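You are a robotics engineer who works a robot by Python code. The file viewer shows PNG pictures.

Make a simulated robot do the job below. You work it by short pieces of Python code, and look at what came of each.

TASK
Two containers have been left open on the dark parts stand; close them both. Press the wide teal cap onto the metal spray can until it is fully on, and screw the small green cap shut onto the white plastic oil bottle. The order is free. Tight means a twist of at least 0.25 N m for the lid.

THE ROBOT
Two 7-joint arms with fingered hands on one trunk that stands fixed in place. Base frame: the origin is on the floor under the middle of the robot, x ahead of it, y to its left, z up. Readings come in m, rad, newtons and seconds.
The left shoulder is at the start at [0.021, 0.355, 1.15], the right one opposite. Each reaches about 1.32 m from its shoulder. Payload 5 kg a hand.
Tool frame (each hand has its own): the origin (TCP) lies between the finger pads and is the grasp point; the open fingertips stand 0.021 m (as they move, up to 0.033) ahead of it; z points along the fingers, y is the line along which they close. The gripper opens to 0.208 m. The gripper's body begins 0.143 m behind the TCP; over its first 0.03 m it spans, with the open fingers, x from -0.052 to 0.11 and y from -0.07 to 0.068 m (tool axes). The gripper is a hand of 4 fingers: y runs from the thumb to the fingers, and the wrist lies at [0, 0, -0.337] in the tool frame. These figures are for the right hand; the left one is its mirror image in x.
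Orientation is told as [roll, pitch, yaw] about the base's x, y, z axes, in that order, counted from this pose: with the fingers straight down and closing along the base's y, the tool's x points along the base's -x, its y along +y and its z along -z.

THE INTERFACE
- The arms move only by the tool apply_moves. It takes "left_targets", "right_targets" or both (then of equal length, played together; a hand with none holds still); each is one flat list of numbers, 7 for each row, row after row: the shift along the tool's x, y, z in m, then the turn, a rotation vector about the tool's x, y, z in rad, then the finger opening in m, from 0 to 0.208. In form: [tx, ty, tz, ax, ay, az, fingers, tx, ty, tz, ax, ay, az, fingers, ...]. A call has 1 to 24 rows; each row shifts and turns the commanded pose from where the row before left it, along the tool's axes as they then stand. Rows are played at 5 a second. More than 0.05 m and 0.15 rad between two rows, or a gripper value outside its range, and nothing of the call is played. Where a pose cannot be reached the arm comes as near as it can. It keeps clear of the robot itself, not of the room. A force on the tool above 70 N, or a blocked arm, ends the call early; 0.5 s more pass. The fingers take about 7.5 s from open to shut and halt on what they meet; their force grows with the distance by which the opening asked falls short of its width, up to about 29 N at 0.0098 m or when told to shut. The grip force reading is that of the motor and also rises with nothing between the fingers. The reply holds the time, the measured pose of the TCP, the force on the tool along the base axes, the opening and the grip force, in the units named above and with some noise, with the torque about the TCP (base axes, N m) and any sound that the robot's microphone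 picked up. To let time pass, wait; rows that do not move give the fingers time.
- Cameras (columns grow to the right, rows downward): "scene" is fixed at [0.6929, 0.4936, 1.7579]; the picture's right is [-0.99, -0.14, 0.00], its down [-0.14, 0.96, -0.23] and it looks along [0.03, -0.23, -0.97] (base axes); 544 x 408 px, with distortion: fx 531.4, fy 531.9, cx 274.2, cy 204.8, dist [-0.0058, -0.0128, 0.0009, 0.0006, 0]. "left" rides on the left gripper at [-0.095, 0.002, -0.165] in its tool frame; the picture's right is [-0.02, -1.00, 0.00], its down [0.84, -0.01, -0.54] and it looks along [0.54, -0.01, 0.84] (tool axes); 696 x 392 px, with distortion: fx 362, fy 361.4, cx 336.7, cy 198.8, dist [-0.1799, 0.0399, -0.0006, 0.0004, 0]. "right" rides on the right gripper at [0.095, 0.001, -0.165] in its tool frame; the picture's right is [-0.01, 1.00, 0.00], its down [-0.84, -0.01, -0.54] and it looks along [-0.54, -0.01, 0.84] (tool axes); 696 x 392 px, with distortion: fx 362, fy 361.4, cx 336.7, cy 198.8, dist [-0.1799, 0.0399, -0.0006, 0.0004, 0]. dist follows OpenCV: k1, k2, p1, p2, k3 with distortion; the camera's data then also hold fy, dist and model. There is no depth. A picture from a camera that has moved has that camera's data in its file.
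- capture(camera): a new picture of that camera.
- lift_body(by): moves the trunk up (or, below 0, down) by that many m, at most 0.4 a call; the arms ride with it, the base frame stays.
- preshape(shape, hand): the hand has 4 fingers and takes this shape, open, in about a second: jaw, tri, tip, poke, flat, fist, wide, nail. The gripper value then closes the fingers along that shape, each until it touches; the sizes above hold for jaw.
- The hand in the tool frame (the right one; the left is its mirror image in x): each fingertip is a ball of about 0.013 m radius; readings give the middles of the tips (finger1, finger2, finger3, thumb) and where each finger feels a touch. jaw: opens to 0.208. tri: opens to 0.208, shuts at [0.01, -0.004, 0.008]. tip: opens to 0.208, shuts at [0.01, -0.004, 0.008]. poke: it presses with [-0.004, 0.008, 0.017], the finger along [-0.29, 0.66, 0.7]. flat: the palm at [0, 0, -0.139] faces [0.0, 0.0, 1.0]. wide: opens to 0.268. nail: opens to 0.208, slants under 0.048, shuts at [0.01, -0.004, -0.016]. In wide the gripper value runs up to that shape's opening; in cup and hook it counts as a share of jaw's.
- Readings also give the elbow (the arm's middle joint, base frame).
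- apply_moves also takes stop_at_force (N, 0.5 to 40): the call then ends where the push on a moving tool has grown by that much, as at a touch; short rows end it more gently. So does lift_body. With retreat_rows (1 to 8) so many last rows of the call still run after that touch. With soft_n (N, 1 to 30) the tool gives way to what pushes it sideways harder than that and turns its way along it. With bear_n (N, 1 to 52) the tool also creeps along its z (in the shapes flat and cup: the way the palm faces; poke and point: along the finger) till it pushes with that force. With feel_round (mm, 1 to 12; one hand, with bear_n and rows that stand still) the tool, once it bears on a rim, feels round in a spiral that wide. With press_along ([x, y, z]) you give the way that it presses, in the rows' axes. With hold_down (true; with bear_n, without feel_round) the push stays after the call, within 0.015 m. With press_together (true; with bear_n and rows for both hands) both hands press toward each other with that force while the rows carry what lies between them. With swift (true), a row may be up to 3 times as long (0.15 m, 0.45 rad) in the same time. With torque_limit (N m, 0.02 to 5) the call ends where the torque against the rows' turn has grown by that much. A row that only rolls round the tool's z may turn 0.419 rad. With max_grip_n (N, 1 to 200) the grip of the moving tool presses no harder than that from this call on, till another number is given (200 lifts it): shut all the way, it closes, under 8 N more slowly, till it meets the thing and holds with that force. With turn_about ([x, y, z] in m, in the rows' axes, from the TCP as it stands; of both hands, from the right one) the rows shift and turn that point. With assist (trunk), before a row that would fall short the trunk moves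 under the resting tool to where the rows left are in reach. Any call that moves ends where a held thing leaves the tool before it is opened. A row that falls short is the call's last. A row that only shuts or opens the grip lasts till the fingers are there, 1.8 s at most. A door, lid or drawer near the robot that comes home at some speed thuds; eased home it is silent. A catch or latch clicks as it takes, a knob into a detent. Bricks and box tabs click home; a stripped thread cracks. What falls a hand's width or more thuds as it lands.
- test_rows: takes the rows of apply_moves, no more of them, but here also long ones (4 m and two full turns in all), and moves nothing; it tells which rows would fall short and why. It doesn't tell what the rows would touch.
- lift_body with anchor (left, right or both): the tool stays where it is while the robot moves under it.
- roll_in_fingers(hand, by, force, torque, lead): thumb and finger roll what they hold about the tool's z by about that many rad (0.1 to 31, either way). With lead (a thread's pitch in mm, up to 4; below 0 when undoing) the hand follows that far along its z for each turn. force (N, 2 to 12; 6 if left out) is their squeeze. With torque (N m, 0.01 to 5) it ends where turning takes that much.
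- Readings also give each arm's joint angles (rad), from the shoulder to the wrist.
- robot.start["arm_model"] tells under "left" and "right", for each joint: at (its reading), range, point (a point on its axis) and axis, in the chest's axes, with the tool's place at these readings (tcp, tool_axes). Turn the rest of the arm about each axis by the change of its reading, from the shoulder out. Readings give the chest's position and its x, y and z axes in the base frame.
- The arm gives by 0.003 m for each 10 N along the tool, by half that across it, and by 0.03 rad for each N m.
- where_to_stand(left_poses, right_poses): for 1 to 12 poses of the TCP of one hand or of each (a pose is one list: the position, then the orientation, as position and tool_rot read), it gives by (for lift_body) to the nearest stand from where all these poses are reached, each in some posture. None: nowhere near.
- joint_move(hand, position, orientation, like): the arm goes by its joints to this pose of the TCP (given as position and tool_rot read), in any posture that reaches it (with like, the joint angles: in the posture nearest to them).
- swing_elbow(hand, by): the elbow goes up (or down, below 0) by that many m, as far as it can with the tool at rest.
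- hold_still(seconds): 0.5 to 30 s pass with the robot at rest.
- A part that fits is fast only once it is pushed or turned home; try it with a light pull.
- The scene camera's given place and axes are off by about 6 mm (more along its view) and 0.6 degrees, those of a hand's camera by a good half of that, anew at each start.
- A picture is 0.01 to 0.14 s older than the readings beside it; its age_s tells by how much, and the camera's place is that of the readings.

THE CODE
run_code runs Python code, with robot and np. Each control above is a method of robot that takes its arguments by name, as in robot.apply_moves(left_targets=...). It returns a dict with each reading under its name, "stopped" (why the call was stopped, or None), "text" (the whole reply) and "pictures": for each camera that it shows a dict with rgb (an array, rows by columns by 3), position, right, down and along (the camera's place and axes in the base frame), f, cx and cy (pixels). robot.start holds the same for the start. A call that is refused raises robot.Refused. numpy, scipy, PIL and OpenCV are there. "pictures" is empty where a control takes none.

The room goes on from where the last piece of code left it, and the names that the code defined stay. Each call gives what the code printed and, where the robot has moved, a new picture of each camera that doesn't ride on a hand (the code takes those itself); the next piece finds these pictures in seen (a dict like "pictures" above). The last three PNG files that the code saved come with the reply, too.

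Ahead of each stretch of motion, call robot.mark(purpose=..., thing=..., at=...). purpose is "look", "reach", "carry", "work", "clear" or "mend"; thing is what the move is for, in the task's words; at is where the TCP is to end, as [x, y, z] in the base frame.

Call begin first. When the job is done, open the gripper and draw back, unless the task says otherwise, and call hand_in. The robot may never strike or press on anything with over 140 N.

Request:
begin()

```text
The code runs in /workdir/runs/start0.
time_s: 0.0
left_position: [0.452, 0.5004, 1.0655]
left_tool_rot: [0.001, 0.0, 0.419]
left_contact_force: [0.6, 0.5, -0.1]
left_ft_torque: [-0.01, -0.02, -0.02]
left_opening: 0.2078
left_grip_force: 0.0
left_shape: jaw
left_fingertips: [[-0.029, 0.1178, 0.0081], [0.0291, 0.1165, 0.0082], [0.0285, -0.1173, 0.0081], [-0.0289, -0.1165, 0.0077]]
left_joint angles: [-0.115, 2.068, 0.456, 2.178, -0.99, 1.529, -0.412]
left_elbow: [0.083, 0.7946, 1.4026]
right_position: [0.6747, 0.0002, 1.0187]
right_tool_rot: [-0.001, 0.0, 0.42]
right_contact_force: [-0.5, 0.4, 0.2]
right_ft_torque: [0.02, 0.0, 0.02]
right_opening: 0.208
right_grip_force: 0.0
right_shape: jaw
right_fingertips: [[0.0295, 0.1158, 0.009], [-0.0294, 0.1155, 0.0089], [-0.0287, -0.1154, 0.0087], [0.0286, -0.1174, 0.0078]]
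right_joint angles: [1.733, 0.218, -1.374, 1.487, -1.431, 1.813, 2.454]
right_elbow: [0.5224, -0.4295, 1.2381]
trunk travel left (down, up): [-0.528, 0.093]
chest position: [0.0018, 0.0004, 1.1507]
chest axes: [[1.0, 0.0, -0.0026], [0.0, 1.0, 0.0], [0.0026, 0.0, 1.0]]
at 0 s; pictures: scene
```

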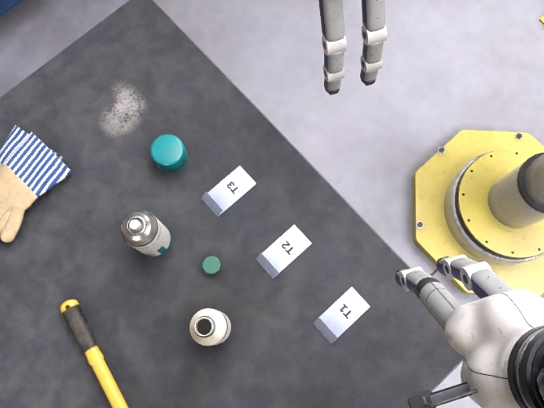

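```python
import numpy as np, cv2
from PIL import Image
print(robot.start.keys())
print(robot.start['arm_model'])
P={}
for c in ['scene','left','right']:
    r=robot.capture(camera=c)
    p=r['pictures'][c]; P[c]=p
    print(c,{k:v for k,v in p.items() if k!='rgb'})
    im=Image.fromarray(p['rgb']); im=im.resize((im.width*2,im.height*2),Image.LANCZOS); im.save(c+'.png')
```

```text
dict_keys(['stopped', 'text', 'time_s', 'left_position', 'left_tool_rot', 'left_contact_force', 'left_ft_torque', 'left_opening', 'left_grip_force', 'left_shape', 'left_fingertips', 'left_joint angles', 'left_elbow', 'right_position', 'right_tool_rot', 'right_contact_force', 'right_ft_torque', 'right_opening', 'right_grip_force', 'right_shape', 'right_fingertips', 'right_joint angles', 'right_elbow', 'trunk travel left (down, up)', 'chest position', 'chest axes', 'pictures', 'arm_model'])
{'left': {'at': [-0.11484, 2.06769, 0.45553, 2.17817, -0.9903, 1.52908, -0.4112], 'range': [[-1.15192, 2.96706], [-0.40143, 2.56563], [-2.56563, 2.56563], [0.03491, 2.51327], [-2.86234, 2.86234], [-2.00713, 2.00713], [-3.00197, 3.00197]], 'point': [[0.02, 0.2686, 0.0], [0.02, 0.3553, 0.0], [0.0284, 0.4897, 0.0724], [0.0827, 0.7955, 0.2518], [0.2153, 0.7164, 0.2663], [0.4513, 0.5009, 0.2537], [0.4514, 0.5009, 0.1987]], 'axis': [[0.0, -1.0, 0.0], [0.9934, 0.0, -0.1146], [-0.0546, -0.879, -0.4736], [0.3465, 0.4281, -0.8346], [-0.7378, 0.6739, 0.0393], [0.6745, 0.7383, 0.0017], [-0.0028, 0.0003, 1.0]], 'slides': [False, False, False, False, False, False, False], 'tcp': [0.4522, 0.5008, -0.0834], 'tool_axes': [[-0.9133, -0.4072, -0.0024], [-0.4072, 0.9133, -0.0014], [0.0028, -0.0003, -1.0]]}, 'right': {'at': [1.73329, 0.21747, -1.37323, 1.48685, -1.43047, 1.8127, 2.45393], 'range': [[-1.15192, 2.96706], [-0.40143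, 2.56563], [-2.56563, 2.56563], [0.03491, 2.51327], [-2.86234, 2.86234], [-2.00713, 2.00713], [-3.00197, 3.00197]], 'point': [[0.02, -0.2686, 0.0], [0.02, -0.3553, 0.0], [0.1674, -0.3883, 0.0242], [0.5177, -0.4297, 0.089], [0.5915, -0.2997, 0.1303], [0.6738, -0.0003, 0.2072], [0.6739, -0.0003, 0.1522]], 'axis': [[0.0, -1.0, 0.0], [0.1618, 0.0, -0.9868], [0.9636, -0.2157, 0.1579], [-0.2004, -0.1916, 0.9608], [0.2572, 0.936, 0.2403], [-0.9641, 0.2655, -0.0025], [0.0026, 0.0001, -1.0]], 'slides': [False, False, False, False, False, False, False], 'tcp': [0.6747, -0.0003, -0.13], 'tool_axes': [[-0.9135, -0.4068, -0.0024], [-0.4068, 0.9135, -0.001], [0.0026, 0.0001, -1.0]]}}
scene {'position': array([0.6929, 0.4936, 1.7579]), 'right': array([-0.9901, -0.1403,  0.    ]), 'down': array([-0.1365,  0.9633, -0.2312]), 'along': array([ 0.0324, -0.2289, -0.9729]), 'f': 531.4, 'cx': 274.2, 'cy': 204.8, 'fy': 531.9, 'dist': array([-0.0058, -0.0128,  0.0009,  0.0006,  0.    ]), 'model': 'radial', 'age_s': 0.091}
left {'position': array([0.5382, 0.5396, 1.2309]), 'right': array([ 4.197e-01, -9.077e-01,  2.000e-04]), 'down': array([-0.7648, -0.3534,  0.5387]), 'along': array([-0.4889, -0.2262, -0.8425]), 'f': 362.0, 'cx': 336.7, 'cy': 198.8, 'fy': 361.4, 'dist': array([-0.1799,  0.0399, -0.0006,  0.0004,  0.    ]), 'model': 'radial', 'age_s': 0.048}
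right {'position': array([ 0.5873, -0.0383,  1.1845]), 'right': array([-0.3936,  0.9193, -0.0011]), 'down': array([0.7738, 0.3319, 0.5396]), 'along': array([ 0.4964,  0.2114, -0.8419]), 'f': 362.0, 'cx': 336.7, 'cy': 198.8, 'fy': 361.4, 'dist': array([-0.1799,  0.0399, -0.0006,  0.0004,  0.    ]), 'model': 'radial', 'age_s': 0.016}
at 0 s; pictures: scene.png, left.png, right.png
```

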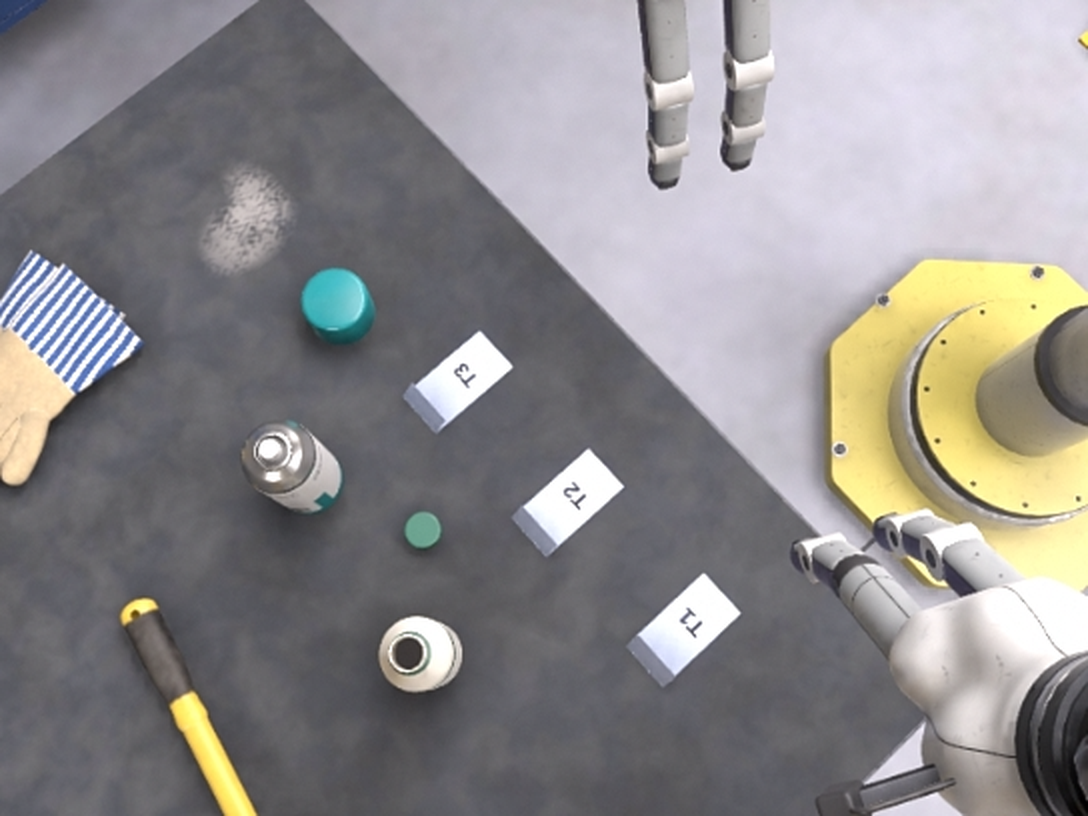

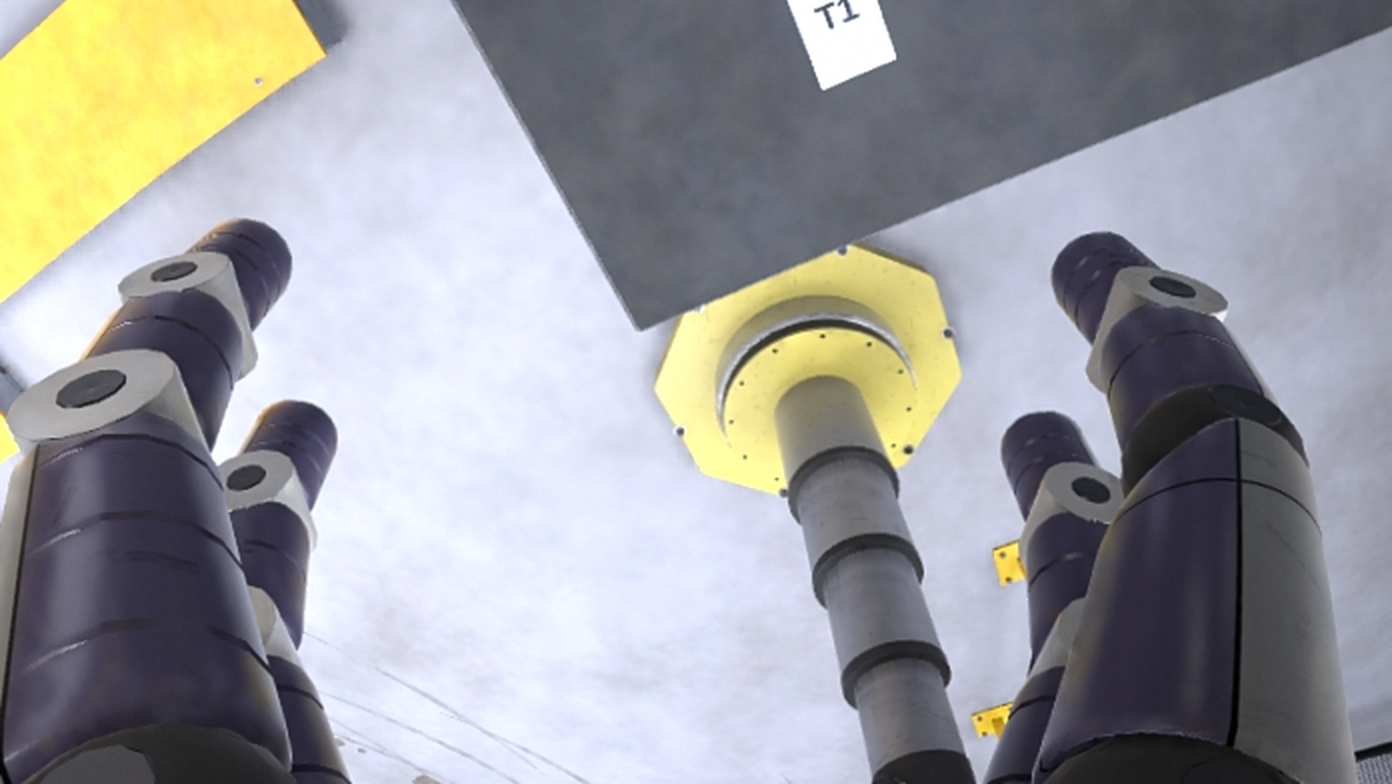

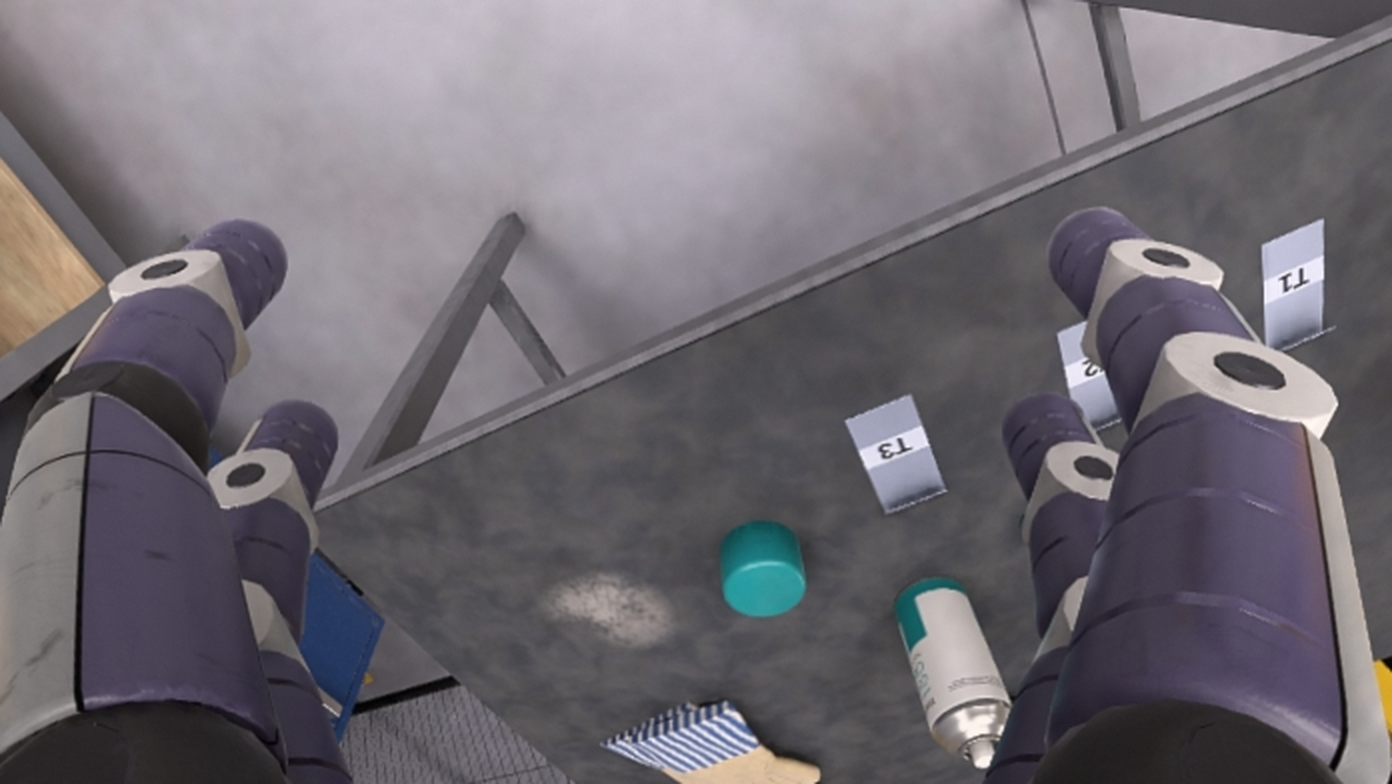

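```python
from scipy.spatial.transform import Rotation as Rot
def K(p): return np.array([[p['f'],0,p['cx']],[0,p['fy'],p['cy']],[0,0,1]])
def CR(p):
    R=np.array([p['right'],p['down'],p['along']],float).T
    u,s,vt=np.linalg.svd(R); return u@vt
def ray(p,uv):
    x=cv2.undistortPointsIter(np.array([[uv]],float),K(p),np.array(p['dist']),None,None,(3,100,1e-9))[0,0]
    d=CR(p)@np.array([x[0],x[1],1]); return np.array(p['position']),d/np.linalg.norm(d)
def proj(p,X):
    X=np.atleast_2d(np.array(X,float)); Xc=(X-p['position'])@CR(p)
    return cv2.projectPoints(Xc,np.zeros(3),np.zeros(3),K(p),np.array(p['dist']))[0][:,0]
def onz(p,uv,z):
    o,d=ray(p,uv); return o+d*(z-o[2])/d[2]
def tri(obs):
    A=np.zeros((3,3));b=np.zeros(3);rs=[ray(p,uv) for p,uv in obs]
    for o,d in rs:
        M=np.eye(3)-np.outer(d,d);A+=M;b+=M@o
    X=np.linalg.solve(A,b)
    return X,[np.linalg.norm(np.cross(X-o,d)) for o,d in rs]
def crop(p,box,s,name,marks=None,grid=10):
    x0,y0,x1,y1=box
    im=cv2.resize(p['rgb'][y0:y1,x0:x1],None,fx=s,fy=s,interpolation=cv2.INTER_CUBIC).copy()
    if grid:
        for x in range(-(-x0//grid)*grid,x1,grid):
            X=int((x-x0+.5)*s); cv2.line(im,(X,0),(X,8),(255,255,0),1); cv2.putText(im,str(x),(X-12,20),0,.35,(255,255,0),1)
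        for y in range(-(-y0//grid)*grid,y1,grid):
            Y=int((y-y0+.5)*s); cv2.line(im,(0,Y),(8,Y),(255,255,0),1); cv2.putText(im,str(y),(10,Y+4),0,.35,(255,255,0),1)
    if marks is not None:
        for u,v in marks: cv2.circle(im,(int((u-x0+.5)*s),int((v-y0+.5)*s)),1,(255,0,0),-1)
    Image.fromarray(im).save(name)
np.set_printoptions(precision=4,suppress=True,linewidth=160)
crop(P['scene'],(110,120,330,360),5,'a.png')
crop(P['right'],(340,180,540,392),5,'b.png')
crop(P['right'],(600,90,696,200),8,'c.png')
```

```text
at 0 s; pictures: a.png, b.png, c.png
```

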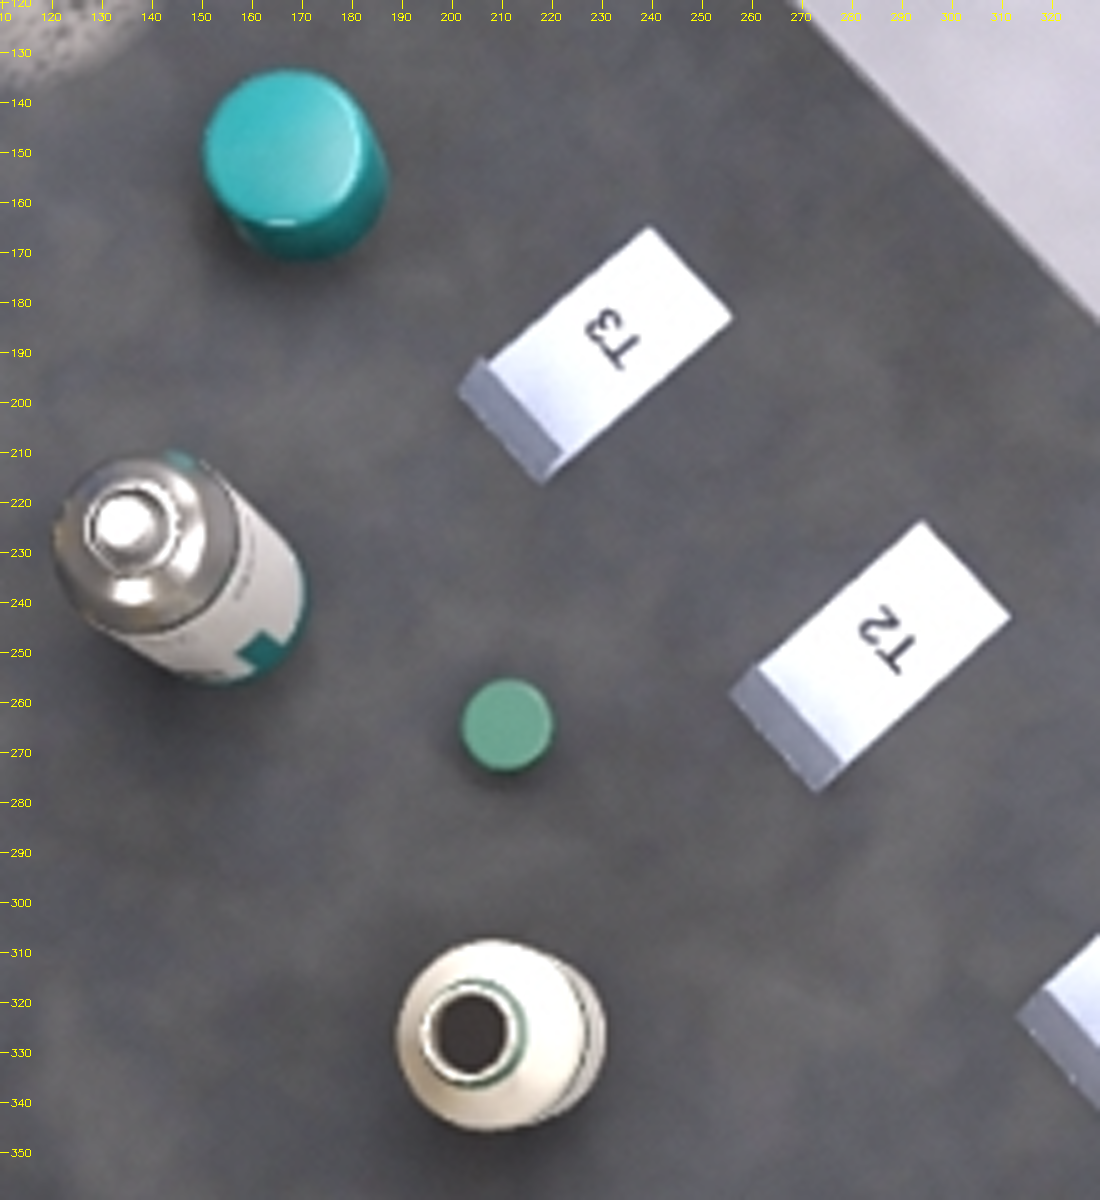

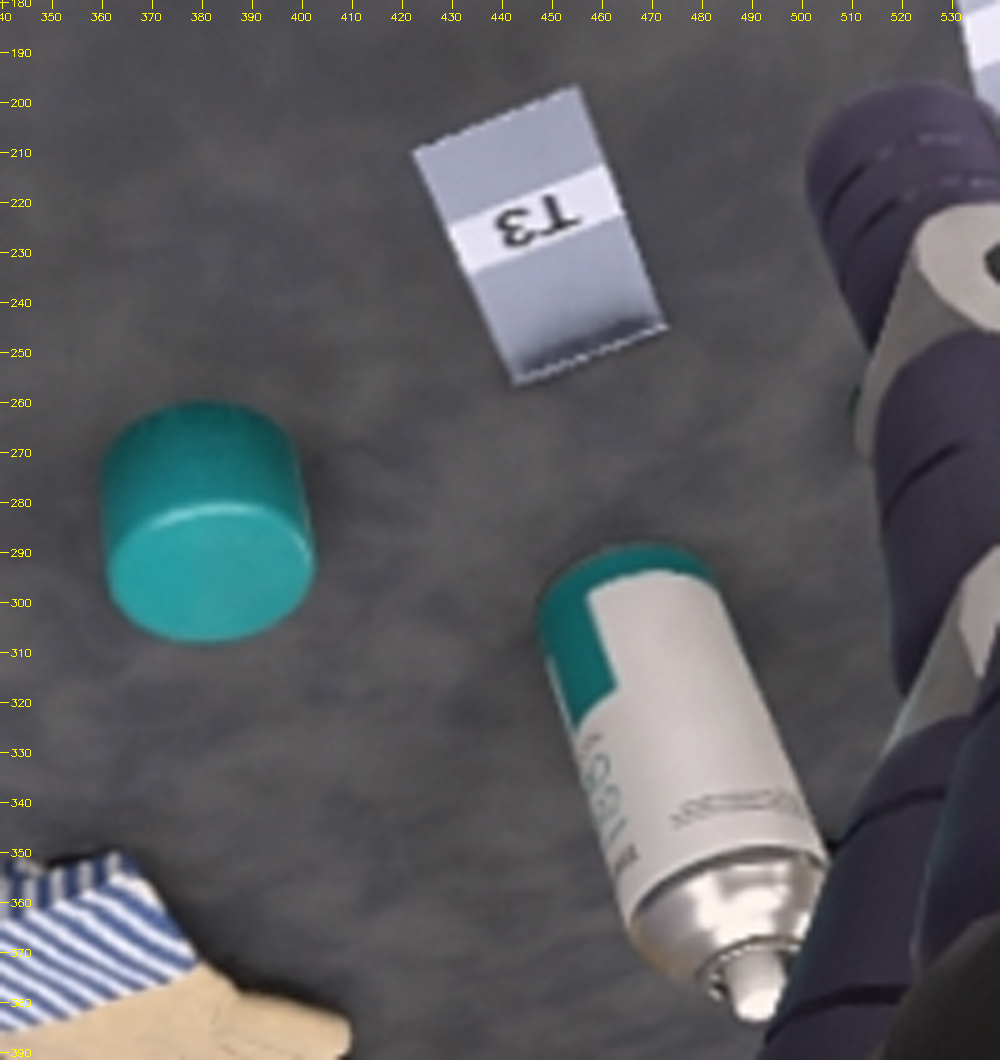

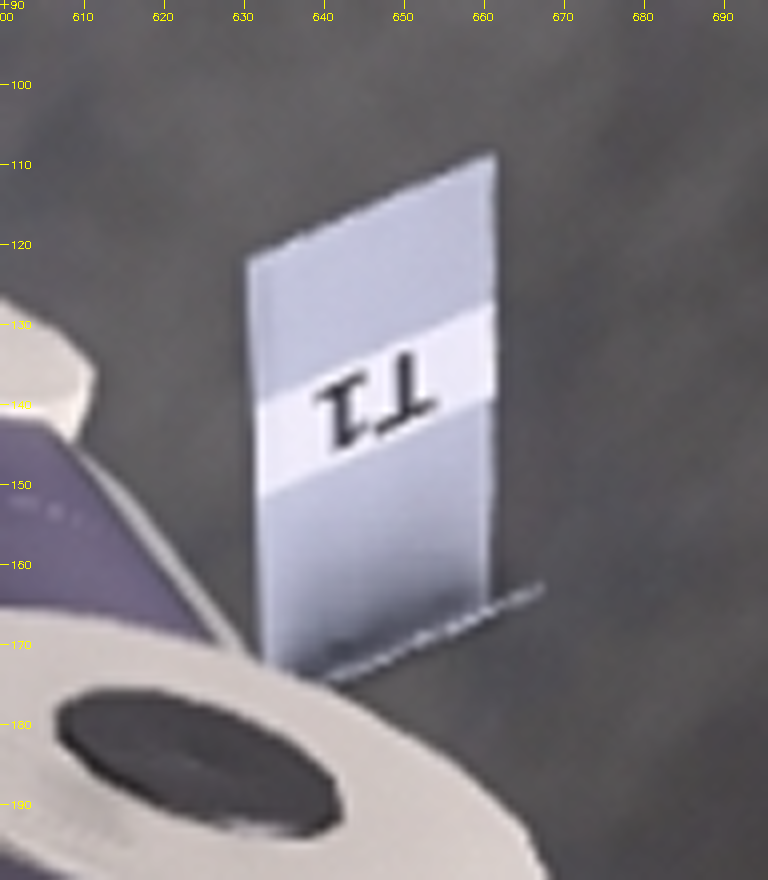

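```python
S=P['scene'];Rr=P['right'];L=P['left']
print('T3a',tri([(S,(239.3,164.8)),(Rr,(422.2,209.8))]))
print('T3b',tri([(S,(256.3,183)),(Rr,(455,196.5))]))
print('T1a',tri([(S,(352,286.3)),(Rr,(630.4,122))]), tri([(S,(352,286.3)),(L,(448,29))]),tri([(L,(448,29)),(Rr,(630.4,122))]))
print('T1b',tri([(S,(370.3,305.8)),(Rr,(661.5,108.5))]),tri([(S,(370.3,305.8)),(L,(411,44.7))]),tri([(L,(411,44.7)),(Rr,(661.5,108.5))]))
print('teal top',tri([(S,(166.5,149)),(Rr,(381.8,294))]))
print('nozzle top',tri([(S,(134.5,224)),(Rr,(490.5,380))]))
```

```text
T3a (array([0.8058, 0.1884, 0.7604]), [np.float64(0.00048496698479758075), np.float64(0.00048496698479750416)])
T3b (array([0.7674, 0.2204, 0.7604]), [np.float64(0.0006097025122545602), np.float64(0.0006097025122544111)])
T1a (array([0.561 , 0.3927, 0.7598]), [np.float64(9.929669323679549e-05), np.float64(9.929669323664506e-05)]) (array([0.5544, 0.3878, 0.7354]), [np.float64(0.004007273549887598), np.float64(0.004007273549887635)]) (array([0.5558, 0.393 , 0.7592]), [np.float64(0.005210624138629931), np.float64(0.0052106241386300255)])
T1b (array([0.5233, 0.4236, 0.7609]), [np.float64(0.0004744698844226717), np.float64(0.0004744698844227061)]) (array([0.5139, 0.4186, 0.7236]), [np.float64(0.0042055457488475246), np.float64(0.004205545748847449)]) (array([0.5174, 0.4253, 0.7594]), [np.float64(0.005110097145662637), np.float64(0.005110097145662588)])
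teal top (array([0.9429, 0.1895, 0.8037]), [np.float64(0.0011075304933492443), np.float64(0.0011075304933491907)])
nozzle top (array([0.9412, 0.3579, 0.9194]), [np.float64(0.0024455433848067126), np.float64(0.0024455433848066437)])
at 0 s; pictures: none, as the robot has not moved
```

```python
R0=np.diag([-1.,1,-1])
def Rm(rpy): return Rot.from_euler('xyz',rpy).as_matrix()@R0
def rpy(R): return Rot.from_matrix(R@R0.T).as_euler('xyz')
def Rz(a): return Rot.from_rotvec([0,0,a]).as_matrix()
st=dict(robot.start)
def pose(h): return np.array(st[h+'_position']),Rm(st[h+'_tool_rot'])
def rows_from(p,R,poses):
    out=[]
    for q,Q,g in poses:
        out+=list(R.T@(q-p))+list(Rot.from_matrix(R.T@Q).as_rotvec())+[g]; p,R=q,Q
    return [float(v) for v in out]
def side(az,tilt):
    z=np.array([np.cos(az)*np.cos(tilt),np.sin(az)*np.cos(tilt),-np.sin(tilt)])
    x=np.array([np.cos(az)*np.sin(tilt),np.sin(az)*np.sin(tilt),np.cos(tilt)])
    return np.array([x,np.cross(z,x),z]).T
print('green',onz(S,(211,264.3),0.775),'mouth',onz(S,(203.5,325.7),0.905),'shoulder',onz(S,(207.8,326.3),0.85))
print('T2',onz(S,(293.8,223.3),.76),onz(S,(311.8,243),.76),onz(S,(260.5,252),.76),onz(S,(278.3,271.5),.76))
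print('flange',tri([(S,(201,197.7)),(Rr,(442.6,256))]),tri([(S,(218,216.2)),(Rr,(473,244.7))]))
pl,Rl=pose('left')
for yaw in [2.6,3.0,3.3]:
    ps=[(pl+(np.array([0.82,0.38,0.98])-pl)*t,Rm([0,0,0.419+(yaw-0.419)*t]),0.1) for t in (0.33,0.66,1)]
    ps+=[(np.array([0.82,0.38,0.785]),Rm([0,0,yaw]),0.1),(np.array([0.82,0.38,0.96]),Rm([0,0,yaw]),0.03),(np.array([0.805,0.5,0.93]),Rm([0,0,yaw]),0.03)]
    ps+=[(np.array([0.805,0.5,0.92]),Rm([0,0,yaw-0.4*k]),0.03) for k in range(1,17)]
    print(yaw,robot.test_rows(left_targets=rows_from(pl,Rl,ps))['text'])
```

```text
green [0.8257 0.3908 0.775 ] mouth [0.8037 0.5008 0.905 ] shoulder [0.8036 0.5013 0.85  ]
T2 [0.6839 0.2896 0.76  ] [0.6451 0.3225 0.76  ] [0.7389 0.3531 0.76  ] [0.7005 0.3848 0.76  ]
flange (array([0.8691, 0.2645, 0.761 ]), [np.float64(0.0008318379756168862), np.float64(0.0008318379756168845)]) (array([0.8302, 0.2963, 0.7622]), [np.float64(0.0006710058050603274), np.float64(0.0006710058050604383)])
2.6 left hand would fall short: row 4, 18, 19, 20, 21, 22 (row 4: joint 1, 2 at its end (1 is at the shoulder); short by 0.013 m and 0.0 rad; another posture of the arm reaches the last pose; with assist the robot looks for a place from which the rows are in reach)
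left fingertips at the last pose, as now bent (base frame): [[0.711, 0.426, 0.913], [0.757, 0.39, 0.913], [0.9, 0.575, 0.912], [0.854, 0.611, 0.912]]
3.0 left hand would fall short: row 4, 19, 20, 21, 22 (row 4: joint 1, 2 at its end (1 is at the shoulder); short by 0.026 m and 0.0 rad; another posture of the arm reaches the last pose; with assist the robot looks for a place from which the rows are in reach)
left fingertips at the last pose, as now bent (base frame): [[0.748, 0.395, 0.913], [0.804, 0.38, 0.913], [0.864, 0.606, 0.912], [0.808, 0.621, 0.912]]
3.3 left hand would fall short: row 4, 20, 21, 22 (row 4: joint 1, 2 at its end (1 is at the shoulder); short by 0.022 m and 0.0 rad; another posture of the arm reaches the last pose; with assist the robot looks for a place from which the rows are in reach)
left fingertips at the last pose, as now bent (base frame): [[0.782, 0.382, 0.913], [0.84, 0.385, 0.913], [0.83, 0.618, 0.912], [0.772, 0.616, 0.912]]
at 0 s; pictures: scene
```

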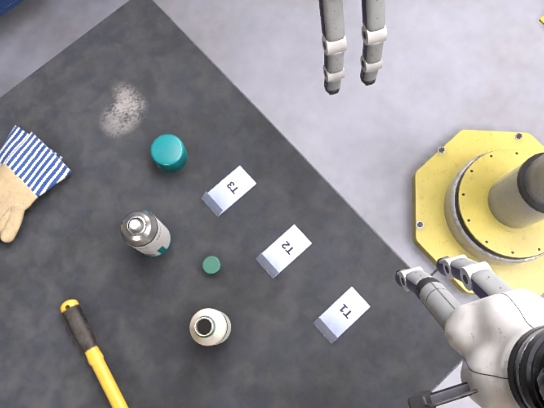

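```python
from scipy.optimize import least_squares
AM=robot.start['arm_model']
def fk(h,q,pts=False):
    m=AM[h];R=np.eye(3);t=np.zeros(3);J=[]
    for i in range(7):
        a=np.array(m['axis'][i]);a=a/np.linalg.norm(a);c=np.array(m['point'][i])
        J.append(R@c+t)
        Ri=Rot.from_rotvec(a*(q[i]-m['at'][i])).as_matrix()
        t=t+R@(c-Ri@c);R=R@Ri
    C=np.array(st['chest axes']).T;c0=np.array(st['chest position'])
    p=C@(R@np.array(m['tcp'])+t)+c0;Q=C@R@np.array(m['tool_axes']).T
    return (p,Q,np.array(J)@C.T+c0) if pts else (p,Q)
def ik(h,p,R,q0,w=0.002):
    rg=np.array(AM[h]['range'])
    def f(q):
        a,A=fk(h,q); return np.r_[a-p,0.3*Rot.from_matrix(A@R.T).as_rotvec(),w*(q-q0)]
    s=least_squares(f,np.clip(q0,rg[:,0]+.01,rg[:,1]-.01),bounds=(rg[:,0],rg[:,1]))
    return s.x,np.linalg.norm(s.fun[:6])
print(fk('left',st['left_joint angles'],True))
rng=np.random.default_rng(0);rg=np.array(AM['left']['range'])
for k in range(25):
    q,e=ik('left',np.array([0.825,0.39,0.785]),Rm([0,0,3.0]),rng.uniform(rg[:,0],rg[:,1]))
    if e<.002: print(q,fk('left',q,True)[2][3])
print(robot.where_to_stand(left_poses=[[0.825,0.39,0.785,0,0,3.0],[0.804,0.5,0.92,0,0,3.0],[0.943,0.19,0.79,0,0,0],[0.941,0.358,0.99,0,0,0]])['text'])
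```

```text
(array([0.4539, 0.5011, 1.0663]), array([[-0.9137, -0.4064,  0.0004],
       [-0.4064,  0.9137, -0.0004],
       [-0.0002, -0.0005, -1.    ]]), array([[0.0218, 0.269 , 1.1506],
       [0.0218, 0.3557, 1.1506],
       [0.0304, 0.4901, 1.2231],
       [0.0852, 0.7958, 1.4024],
       [0.2178, 0.7167, 1.4166],
       [0.4538, 0.5012, 1.4034],
       [0.4537, 0.5012, 1.3484]]))
[ 2.0763  0.4473 -2.5656  1.376  -0.873   1.0176  1.9158] [0.4471 0.5579 1.349 ]
[ 2.0766 -0.3486  2.5656  1.3772 -2.3168 -0.9935 -2.2607] [0.4625 0.2007 1.3577]
[ 2.0354 -0.4014  2.4659  1.377  -2.2089 -1.0479 -2.3134] [0.4628 0.178  1.3379]
[ 1.0417  0.4998 -0.6788  1.3768 -2.2044  2.0071  1.9466] [0.4317 0.5795 0.9432]
[ 2.0352 -0.4014  2.4657  1.3769 -2.2085 -1.0481 -2.3136] [0.4628 0.178  1.3378]
[ 1.0416  0.5001 -0.6791  1.3773  0.9376 -2.0071 -1.1948] [0.4316 0.5796 0.9431]
[ 2.0764  0.4474 -2.5656  1.3765 -0.8734  1.0173  1.9162] [0.447  0.558  1.3491]
[ 1.0416  0.5    -0.6789  1.377   0.9374 -2.0071 -1.195 ] [0.4316 0.5796 0.9431]
by: None
at 0 s; pictures: scene
```

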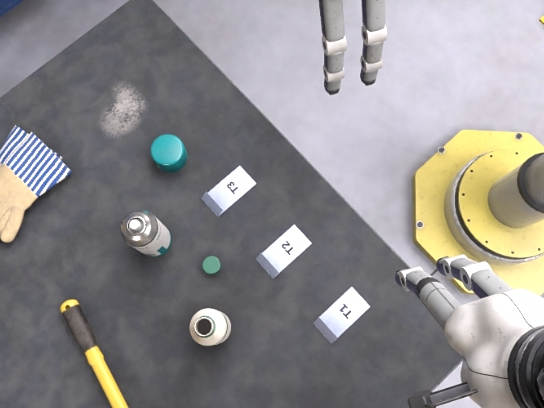

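```python
for ps in [[0.825,0.39,0.785,0,0,3.0],[0.804,0.5,0.92,0,0,3.0],[0.943,0.19,0.79,0,0,0],[0.941,0.358,0.99,0,0,0],[0.941,0.358,0.91,0,0,0],[0.943,0.19,0.79,0,0,-2],[0.941,0.358,0.97,0,0,-2]]:
    print(ps,robot.where_to_stand(left_poses=[ps])['text'])
    seenq=[]
    for k in range(12):
        q,e=ik('left',np.array(ps[:3]),Rm(ps[3:]),rng.uniform(rg[:,0],rg[:,1]))
        if e<.002 and q[5]>0: print('   ',q,fk('left',q,True)[2][3])
```

```text
[0.825, 0.39, 0.785, 0, 0, 3.0] by: 0.0
    [ 2.0352 -0.4014  2.4655  1.3767  0.933   1.048   0.8281] [0.4628 0.178  1.3378]
    [ 1.0417  0.4998 -0.6788  1.3768 -2.2044  2.0071  1.9466] [0.4317 0.5794 0.9432]
    [ 1.5452  0.7    -1.5827  1.3769 -1.5863  1.5368  2.1064] [0.4354 0.6556 1.1385]
[0.804, 0.5, 0.92, 0, 0, 3.0] by: 0.0
    [ 2.0271 -0.4014  2.0968  1.3833  1.0878  1.3462  0.6142] [0.4629 0.1862 1.3451]
    [ 2.1137  0.7384 -2.2545  1.3835 -1.1228  1.3716  1.8922] [0.3737 0.6774 1.3344]
    [ 1.3898 -0.4014  1.0443  1.3835  1.8413  1.9752  0.5481] [0.4988 0.1862 1.0811]
    [-0.8561  2.5656  0.5073  1.3837 -0.8228  1.1825  1.758 ] [0.3741 0.6181 1.4117]
    [ 1.3907 -0.4014  1.0457  1.3829  1.8402  1.9746  0.5479] [0.4989 0.1862 1.0815]
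    [-0.856   2.5656  0.5074  1.3842 -0.8235  1.1823  1.7586] [0.374  0.6181 1.4118]
    [ 1.6536  0.8397 -1.4824  1.3837 -1.5454  1.726   1.9774] [0.3882 0.7104 1.1834]
[0.943, 0.19, 0.79, 0, 0, 0] by: None
    [ 1.8608  0.0212 -2.5656  0.7709 -0.5993  1.2077 -1.1707] [0.5197 0.3463 1.2653]
    [ 1.1876 -0.2965  0.2801  0.7701  2.7467  1.9179 -1.5435] [0.4896 0.2166 0.9992]
    [ 1.703   0.1581 -2.0049  0.7711 -1.1795  1.383  -1.0232] [0.5281 0.4026 1.2009]
[0.941, 0.358, 0.99, 0, 0, 0] by: None
    [ 1.5163 -0.2762  0.8293  0.7717  2.1731  2.0071 -1.9076] [0.5202 0.2431 1.1473]
    [ 1.864   0.3595 -1.8526  0.7726 -1.2562  1.6442 -1.1847] [0.4938 0.5016 1.281 ]
    [ 1.5159 -0.2763  0.8288  0.7722  2.1735  2.0071 -1.9075] [0.5202 0.2431 1.1472]
[0.941, 0.358, 0.91, 0, 0, 0] by: 0.0
    [ 1.7341  0.4048 -1.7132  0.847  -1.4084  1.6096 -1.1359] [0.4993 0.5226 1.2227]
    [ 2.0153  0.2323 -2.5656  0.8461 -0.636   1.3162 -1.3159] [0.4876 0.4534 1.3366]
    [ 1.9365  0.3188 -2.2755  0.8463 -0.9195  1.4034 -1.2254] [0.491  0.4886 1.3032]
    [ 1.6025  0.4019 -1.3788  0.8472 -1.6864  1.7402 -1.1328] [0.5047 0.5215 1.1718]
    [ 1.5193 -0.3727  1.1592  0.8465  1.8758  1.8256 -1.9948] [0.509  0.2019 1.1392]
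[0.943, 0.19, 0.79, 0, 0, -2] by: None
    [ 1.6574  0.1775 -1.8713  0.776  -1.308   1.4312 -3.002 ] [0.5288 0.4108 1.1823]
[0.941, 0.358, 0.97, 0, 0, -2] by: 0.0
    [ 2.0596 -0.2126  2.5656  0.7956  0.6099  1.3979  2.4738] [0.4806 0.268  1.3579]
    [ 1.9489 -0.321   2.1543  0.7968  1.0001  1.516   2.3585] [0.4883 0.2244 1.3126]
    [ 1.8299 -0.3691  1.8091  0.7951  1.3005  1.6369  2.3059] [0.4964 0.2056 1.2661]
    [ 2.0596 -0.2127  2.5656  0.7957  0.6099  1.3979  2.474 ] [0.4806 0.268  1.3579]
at 0 s; pictures: scene
```

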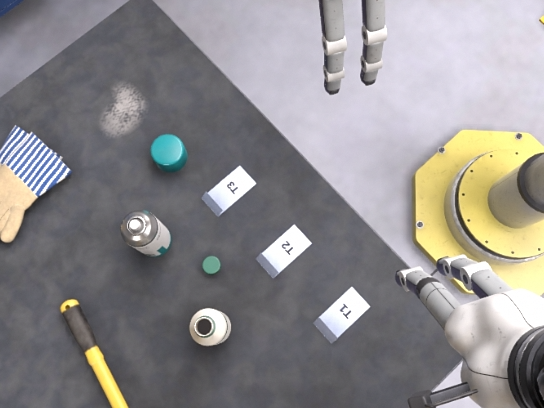

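```python
for tgt,o in [([0.943,0.19,0.79],[0,0,0]),([0.943,0.19,0.79],[0,-0.1,0]),([0.943,0.19,0.79],[0,-0.2,0]),([0.943,0.19,0.79],[0,0,1.5]),([0.943,0.19,0.90],[0,0,0]),([0.941,0.358,0.99],[0,0,0])]:
    print(tgt,o,robot.test_rows(left_targets=rows_from(pl,Rl,[(np.array(tgt),Rm(o),0.1)]))['text'].split('\n')[0])
for q4 in [0.035,0.2,0.3,0.4,0.5,0.6,0.77,1.0]:
    J=fk('left',[1.7,0.2,-2,q4,-1.2,1.4,0],True)[2];print(q4,np.linalg.norm(J[5]-J[1]))
pr,Rr_=pose('right')
B=np.array([0.804,0.501,0.815])
for az in [30,45,60]:
  for tilt in [15,25]:
    Q=side(np.radians(az),np.radians(tilt))
    pre=B-0.2*Q[:,2]
    print(az,tilt,rpy(Q),Rot.from_matrix(Rr_.T@Q).as_rotvec(),robot.test_rows(right_targets=rows_from(pr,Rr_,[(pre,Q,0.12),(B,Q,0.12)]))['text'].split('\n')[0])
    q0=np.array(st['right_joint angles']);q0[6]-=3
    q,e=ik('right',pre,Q,q0);q2,e2=ik('right',B,Q,q);print('   ',q,e,fk('right',q,True)[2][3],'\n   ',q2,e2,fk('right',q2,True)[2][3])
```

```text
[0.943, 0.19, 0.79] [0, 0, 0] left hand would fall short: row 1 (row 1: joint 1, 2 at its end (1 is at the shoulder); short by 0.217 m and 0.14 rad; another posture of the arm reaches the last pose; with assist the robot looks for a place from which the rows are in reach)
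[0.943, 0.19, 0.79] [0, -0.1, 0] left hand would fall short: row 1 (row 1: joint 1, 2 at its end (1 is at the shoulder); short by 0.2 m and 0.14 rad; another posture of the arm reaches the last pose; with assist the robot looks for a place from which the rows are in reach)
[0.943, 0.19, 0.79] [0, -0.2, 0] left hand would fall short: row 1 (row 1: joint 1, 2 at its end (1 is at the shoulder); short by 0.185 m and 0.122 rad; another posture of the arm reaches the last pose; with assist the robot looks for a place from which the rows are in reach)
[0.943, 0.19, 0.79] [0, 0, 1.5] left hand would fall short: row 1 (row 1: joint 1, 2 at its end (1 is at the shoulder); short by 0.217 m and 0.367 rad; another posture of the arm reaches the last pose; with assist the robot looks for a place from which the rows are in reach)
[0.943, 0.19, 0.9] [0, 0, 0] left hand would fall short: row 1 (row 1: joint 1, 2 at its end (1 is at the shoulder); short by 0.194 m and 0.122 rad; another posture of the arm reaches the last pose; with assist the robot looks for a place from which the rows are in reach)
[0.941, 0.358, 0.99] [0, 0, 0] left hand would fall short: row 1 (row 1: joint 1, 2 at its end (1 is at the shoulder); short by 0.095 m and 0.07 rad; another posture of the arm reaches the last pose; with assist the robot looks for a place from which the rows are in reach)
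0.035 0.9811873498460659
0.2 0.9825703282977516
0.3 0.9801594332519515
0.4 0.975302563454373
0.5 0.9680119176049266
0.6 0.958305809693999
0.77 0.9363339471385003
1.0 0.8959042641827886
30 15 [-0.     1.309 -2.618] [-1.8619  0.0977  2.4264] right hand would fall short: row 2 (row 2: the arm would meet the robot's body; short by 0.013 m and 0.0 rad; no clear posture reaches the last pose from here; it does with the tool turned by [0.052, 0.035, 0.244] rad about the base axes; with assist the robot looks for a place from which the rows are in reach)
    [ 1.7423 -0.3821 -2.0835  1.6779 -2.8623  1.3365  0.5508] 7.849978187773443e-05 [ 0.4791 -0.1348  1.2102] 
    [ 1.5076 -0.4014 -1.9732  1.1231 -2.8623  0.8852  0.2038] 0.036273982465752745 [ 0.4757 -0.1243  1.1062]
30 25 [ 0.      1.1345 -2.618 ] [-1.6407  0.0863  2.5753] right hand would fall short: row 2 (row 2: the arm would meet the robot's body; short by 0.04 m and 0.0 rad; no clear posture reaches the last pose from here; it does with the tool turned by [0.087, 0.052, 0.244] rad about the base axes; with assist the robot looks for a place from which the rows are in reach)
    [ 1.5134 -0.2522 -1.7419  1.6536 -2.7974  1.3467  0.0636] 3.65438157897409e-05 [ 0.505  -0.1923  1.1153] 
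    [ 1.3445 -0.4014 -1.7298  1.0486 -2.8623  0.9269 -0.1204] 0.00911522600162269 [ 0.4634 -0.122   1.0417]
45 15 [ 0.      1.309  -2.3562] [-1.726   0.32    2.2489] every row is in reach
    [ 2.081  -0.4014 -2.3022  1.7771 -2.8623  0.9857  0.8779] 0.03602263666838065 [ 0.4344 -0.1303  1.3518] 
    [ 1.6104 -0.4014 -2.1128  1.1042 -2.8623  0.6136  0.2983] 0.03373317988494295 [ 0.4789 -0.1264  1.1484]
45 25 [ 0.      1.1345 -2.3562] [-1.5157  0.2812  2.3786] every row is in reach
    [ 1.3483 -0.0122 -1.5865  1.7605 -2.8405  1.0614 -0.3025] 4.198532400514102e-05 [ 0.518  -0.3115  1.0364] 
    [ 1.2896 -0.2963 -1.632   1.0946 -2.8184  0.6866 -0.4011] 1.9425224063436964e-05 [ 0.4788 -0.1706  1.015 ]
60 15 [ 0.      1.309  -2.0944] [-1.5815  0.5138  2.0604] every row is in reach
    [ 0.9982  0.1701 -1.3328  1.736  -2.8332  0.6019 -0.843 ] 5.26563922349296e-05 [ 0.4532 -0.4056  0.8814] 
    [ 1.0884 -0.2034 -1.4107  1.0755 -2.7579  0.3166 -0.8954] 2.362992021590565e-05 [ 0.4596 -0.216   0.9266]
60 25 [ 0.      1.1345 -2.0944] [-1.3848  0.4501  2.1729] every row is in reach
    [ 1.249   0.1347 -1.4348  1.708  -2.5588  0.7359 -0.8127] 3.830983929514477e-05 [ 0.5068 -0.3869  0.9929] 
    [ 1.2473 -0.2279 -1.527   1.0533 -2.4226  0.4436 -0.9943] 3.0274577003356013e-05 [ 0.4847 -0.2036  0.9958]
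at 0 s; pictures: scene
```

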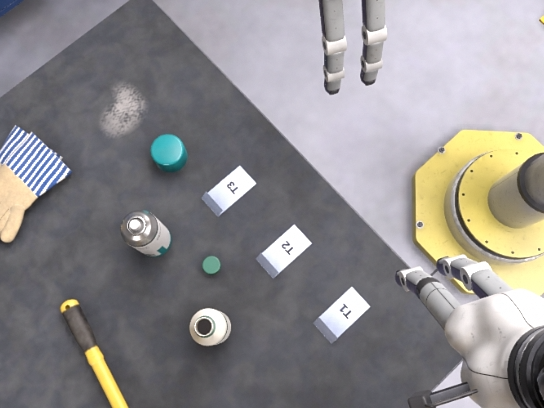

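```python
tg=np.array([0.832,0.386,0.99])
for seed in ([1.9,0.7,-2.0,1.3,-1.2,1.5,1.6],[1.65,0.8,-1.5,1.3,-1.5,1.7,1.6],[2.2,0.7,-2.3,1.3,-1.0,1.4,1.6]):
    q1,e=ik('left',tg,Rm([0,0,2.6]),np.array(seed));print(q1,e,fk('left',q1,True)[2][3])
    q0=np.array(st['left_joint angles'])
    for t in np.linspace(0,1,7):
        p,Q,J=fk('left',q0+(q1-q0)*t,True);print('   ',p,Q[:,2],J[3])
```

```text
[ 2.007   0.6153 -1.9576  1.2839 -1.2     1.5548  1.626 ] 1.7179173452052643e-06 [0.4234 0.6218 1.3211]
    [0.4539 0.5011 1.0663] [ 0.0004 -0.0004 -1.    ] [0.0852 0.7958 1.4024]
    [0.4843 0.5896 1.0424] [ 0.0782 -0.2483 -0.9655] [0.0274 0.8483 1.2863]
    [0.5341 0.6029 0.977 ] [ 0.0979 -0.4653 -0.8797] [0.0542 0.8655 1.165 ]
    [0.6091 0.5388 0.9171] [ 0.0292 -0.5853 -0.8103] [0.1515 0.8463 1.0902]
    [0.6863 0.4404 0.8915] [-0.0777 -0.555  -0.8282] [0.2778 0.7944 1.0944]
    [0.7569 0.3736 0.907 ] [-0.1133 -0.3514 -0.9293] [0.3822 0.7168 1.1801]
    [0.832 0.386 0.99 ] [-0.  0. -1.] [0.4234 0.6218 1.3211]
[ 1.742   0.6486 -1.4912  1.284  -1.4915  1.7822  1.6782] 3.0378684293486403e-06 [0.4437 0.6341 1.2255]
    [0.4539 0.5011 1.0663] [ 0.0004 -0.0004 -1.    ] [0.0852 0.7958 1.4024]
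    [0.4883 0.6021 1.0544] [ 0.094  -0.1814 -0.9789] [0.0321 0.8469 1.2912]
    [0.533  0.6423 0.9968] [ 0.1266 -0.3485 -0.9287] [0.0513 0.8654 1.1727]
    [0.6039 0.6094 0.9343] [ 0.0842 -0.457  -0.8855] [0.135  0.85   1.0877]
    [0.6871 0.5264 0.9036] [-0.0028 -0.4529 -0.8916] [0.2542 0.8028 1.0658]
    [0.7642 0.4383 0.9192] [-0.0564 -0.2983 -0.9528] [0.3695 0.7285 1.1161]
    [0.832 0.386 0.99 ] [-0.  0. -1.] [0.4437 0.6341 1.2255]
[ 2.1589  0.5399 -2.2513  1.2838 -0.9917  1.413   1.5529] 3.1982189302059234e-06 [0.4114 0.5929 1.3809]
    [0.4539 0.5011 1.0663] [ 0.0004 -0.0004 -1.    ] [0.0852 0.7958 1.4024]
    [0.4816 0.5784 1.0327] [ 0.0645 -0.3021 -0.9511] [0.0261 0.8504 1.2787]
    [0.5351 0.5684 0.9626] [ 0.0686 -0.5536 -0.83  ] [0.062  0.8651 1.1529]
    [0.6099 0.4787 0.9055] [-0.0281 -0.6737 -0.7385] [0.1723 0.8396 1.0853]
    [0.6787 0.37   0.8809] [-0.1523 -0.6186 -0.7708] [0.3043 0.7795 1.1097]
    [0.7461 0.3234 0.8922] [-0.1679 -0.3819 -0.9088] [0.3982 0.694  1.2209]
    [0.832 0.386 0.99 ] [-0.  0. -1.] [0.4114 0.5929 1.3809]
at 0 s; pictures: none, as the robot has not moved
```

```python
def upd(r,show=True):
    st.update({k:v for k,v in r.items() if k not in('pictures',)})
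    if show: print(r['text'])
    return r
tg=np.array([0.81,0.40,1.09])
q1,e=ik('left',tg,Rm([0,0,2.6]),np.array([1.9,0.7,-1.7,1.3,-1.3,1.7,1.6]));print(q1,e)
for t in np.linspace(0,1,7):
    p,Q,J=fk('left',q0+(q1-q0)*t,True);print('   ',p,Q[:,2],J[3])
robot.mark(purpose='reach',thing='small green cap',at=[0.826,0.391,0.785])
upd(robot.preshape(shape='tri',hand='left'))
try:
    upd(robot.joint_move(hand='left',position=list(tg),orientation=[0,0,2.6],like=[float(v) for v in q1]))
except robot.Refused as ex: print('refused',ex)
```

```text
[ 1.9821  0.6508 -1.6969  1.2582 -1.2983  1.787   1.6456] 2.198476233854661e-06
    [0.4539 0.5011 1.0663] [ 0.0004 -0.0004 -1.    ] [0.0852 0.7958 1.4024]
    [0.4827 0.5982 1.0594] [ 0.0883 -0.2107 -0.9736] [0.0268 0.8471 1.2905]
    [0.5273 0.6279 1.0098] [ 0.1152 -0.4056 -0.9068] [0.0502 0.8654 1.1729]
    [0.6005 0.5842 0.9633] [ 0.0592 -0.5231 -0.8502] [0.1426 0.8495 1.0985]
    [0.6817 0.4987 0.9542] [-0.0379 -0.505  -0.8623] [0.2657 0.8018 1.0994]
    [0.7525 0.4235 0.9922] [-0.0812 -0.3231 -0.9429] [0.3707 0.7279 1.1799]
    [0.81 0.4  1.09] [-0.  0. -1.] [0.4162 0.6351 1.3164]
time_s: 0.9
left_position: [0.452, 0.5005, 1.0655]
left_tool_rot: [0.001, 0.0, 0.419]
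left_contact_force: [-0.6, 0.0, 0.1]
left_ft_torque: [0.03, -0.01, 0.01]
left_opening: 0.2078
left_grip_force: 0.0
left_shape: tri
left_fingertips: [[-0.029, 0.1178, 0.0081], [0.0291, 0.1165, 0.0082], [0.0285, -0.1173, 0.0081], [-0.0289, -0.1165, 0.0077]]
left_joint angles: [-0.115, 2.068, 0.456, 2.178, -0.99, 1.529, -0.412]
left_elbow: [0.083, 0.7946, 1.4026]
right_position: [0.6748, 0.0002, 1.0187]
right_tool_rot: [-0.001, 0.0, 0.42]
right_contact_force: [-0.9, 0.3, -0.5]
right_ft_torque: [-0.01, -0.01, -0.01]
right_opening: 0.208
right_grip_force: 0.1
right_shape: jaw
right_fingertips: [[0.0295, 0.1158, 0.009], [-0.0294, 0.1155, 0.0089], [-0.0287, -0.1154, 0.0087], [0.0286, -0.1174, 0.0078]]
right_joint angles: [1.733, 0.218, -1.374, 1.487, -1.431, 1.813, 2.454]
right_elbow: [0.5224, -0.4295, 1.2381]
trunk travel left (down, up): [-0.528, 0.093]
chest position: [0.0019, 0.0004, 1.1507]
chest axes: [[1.0, 0.0, -0.0027], [0.0, 1.0, 0.0], [0.0027, 0.0, 1.0]]
time_s: 9.8
left_position: [0.8097, 0.399, 1.0901]
left_tool_rot: [0.001, -0.002, 2.603]
left_contact_force: [-0.1, 0.7, 1.2]
left_ft_torque: [0.0, 0.01, 0.01]
left_opening: 0.2079
left_grip_force: 0.1
left_shape: tri
left_fingertips: [[-0.029, 0.1178, 0.0081], [0.0291, 0.1165, 0.0082], [0.0285, -0.1173, 0.0081], [-0.0289, -0.1165, 0.0077]]
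left_joint angles: [1.962, 0.651, -1.663, 1.253, -1.318, 1.805, 1.649]
left_elbow: [0.4173, 0.6362, 1.3116]
right_position: [0.6749, -0.0, 1.0186]
right_tool_rot: [-0.001, 0.0, 0.42]
right_contact_force: [0.7, 0.1, -0.4]
right_ft_torque: [0.06, 0.02, -0.01]
right_opening: 0.208
right_grip_force: 0.1
right_shape: jaw
right_fingertips: [[0.0295, 0.1158, 0.009], [-0.0294, 0.1155, 0.0089], [-0.0287, -0.1154, 0.0087], [0.0286, -0.1174, 0.0078]]
right_joint angles: [1.733, 0.218, -1.374, 1.487, -1.429, 1.813, 2.454]
right_elbow: [0.5224, -0.4295, 1.2381]
trunk travel left (down, up): [-0.528, 0.093]
chest position: [0.002, 0.0003, 1.1507]
chest axes: [[1.0, 0.0, -0.0028], [0.0, 1.0, 0.0001], [0.0028, -0.0001, 1.0]]
at 10 s; pictures: scene
```

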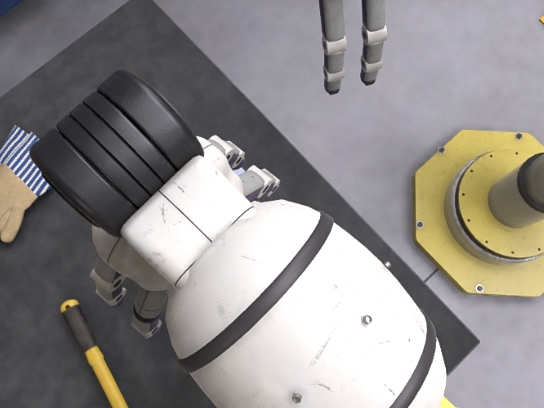

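```python
PIC={}
def cap(c,name,s=2):
    r=robot.capture(camera=c);p=dict(r['pictures'][c])
    st.update({k:v for k,v in r.items() if k!='pictures'})
    if c!='scene': p['tp'],p['tR']=pose(c); p['tips']=np.array(st[c+'_fingertips'])
    p['cam']=c;PIC[name]=p
    im=Image.fromarray(p['rgb']); im.resize((im.width*s,im.height*s),Image.LANCZOS).save(name+'.png'); return p
L1=cap('left','L1');print(st['text']);print({k:v for k,v in L1.items() if k!='rgb'})
```

```text
taken
{'position': array([0.7275, 0.4468, 1.2547]), 'right': array([0.5019, 0.865 , 0.0007]), 'down': array([ 0.7292, -0.4234,  0.5376]), 'along': array([ 0.4652, -0.2693, -0.8433]), 'f': 362.0, 'cx': 336.7, 'cy': 198.8, 'fy': 361.4, 'dist': array([-0.1799,  0.0399, -0.0006,  0.0004,  0.    ]), 'model': 'radial', 'age_s': 0.019, 'tp': array([0.8097, 0.399 , 1.0901]), 'tR': array([[ 0.8584, -0.5129, -0.0022],
       [-0.5129, -0.8584,  0.0002],
       [-0.002 ,  0.001 , -1.    ]]), 'tips': array([[-0.029 ,  0.1178,  0.0081],
       [ 0.0291,  0.1165,  0.0082],
       [ 0.0285, -0.1173,  0.0081],
       [-0.0289, -0.1165,  0.0077]]), 'cam': 'left'}
at 10 s; pictures: L1.png
```

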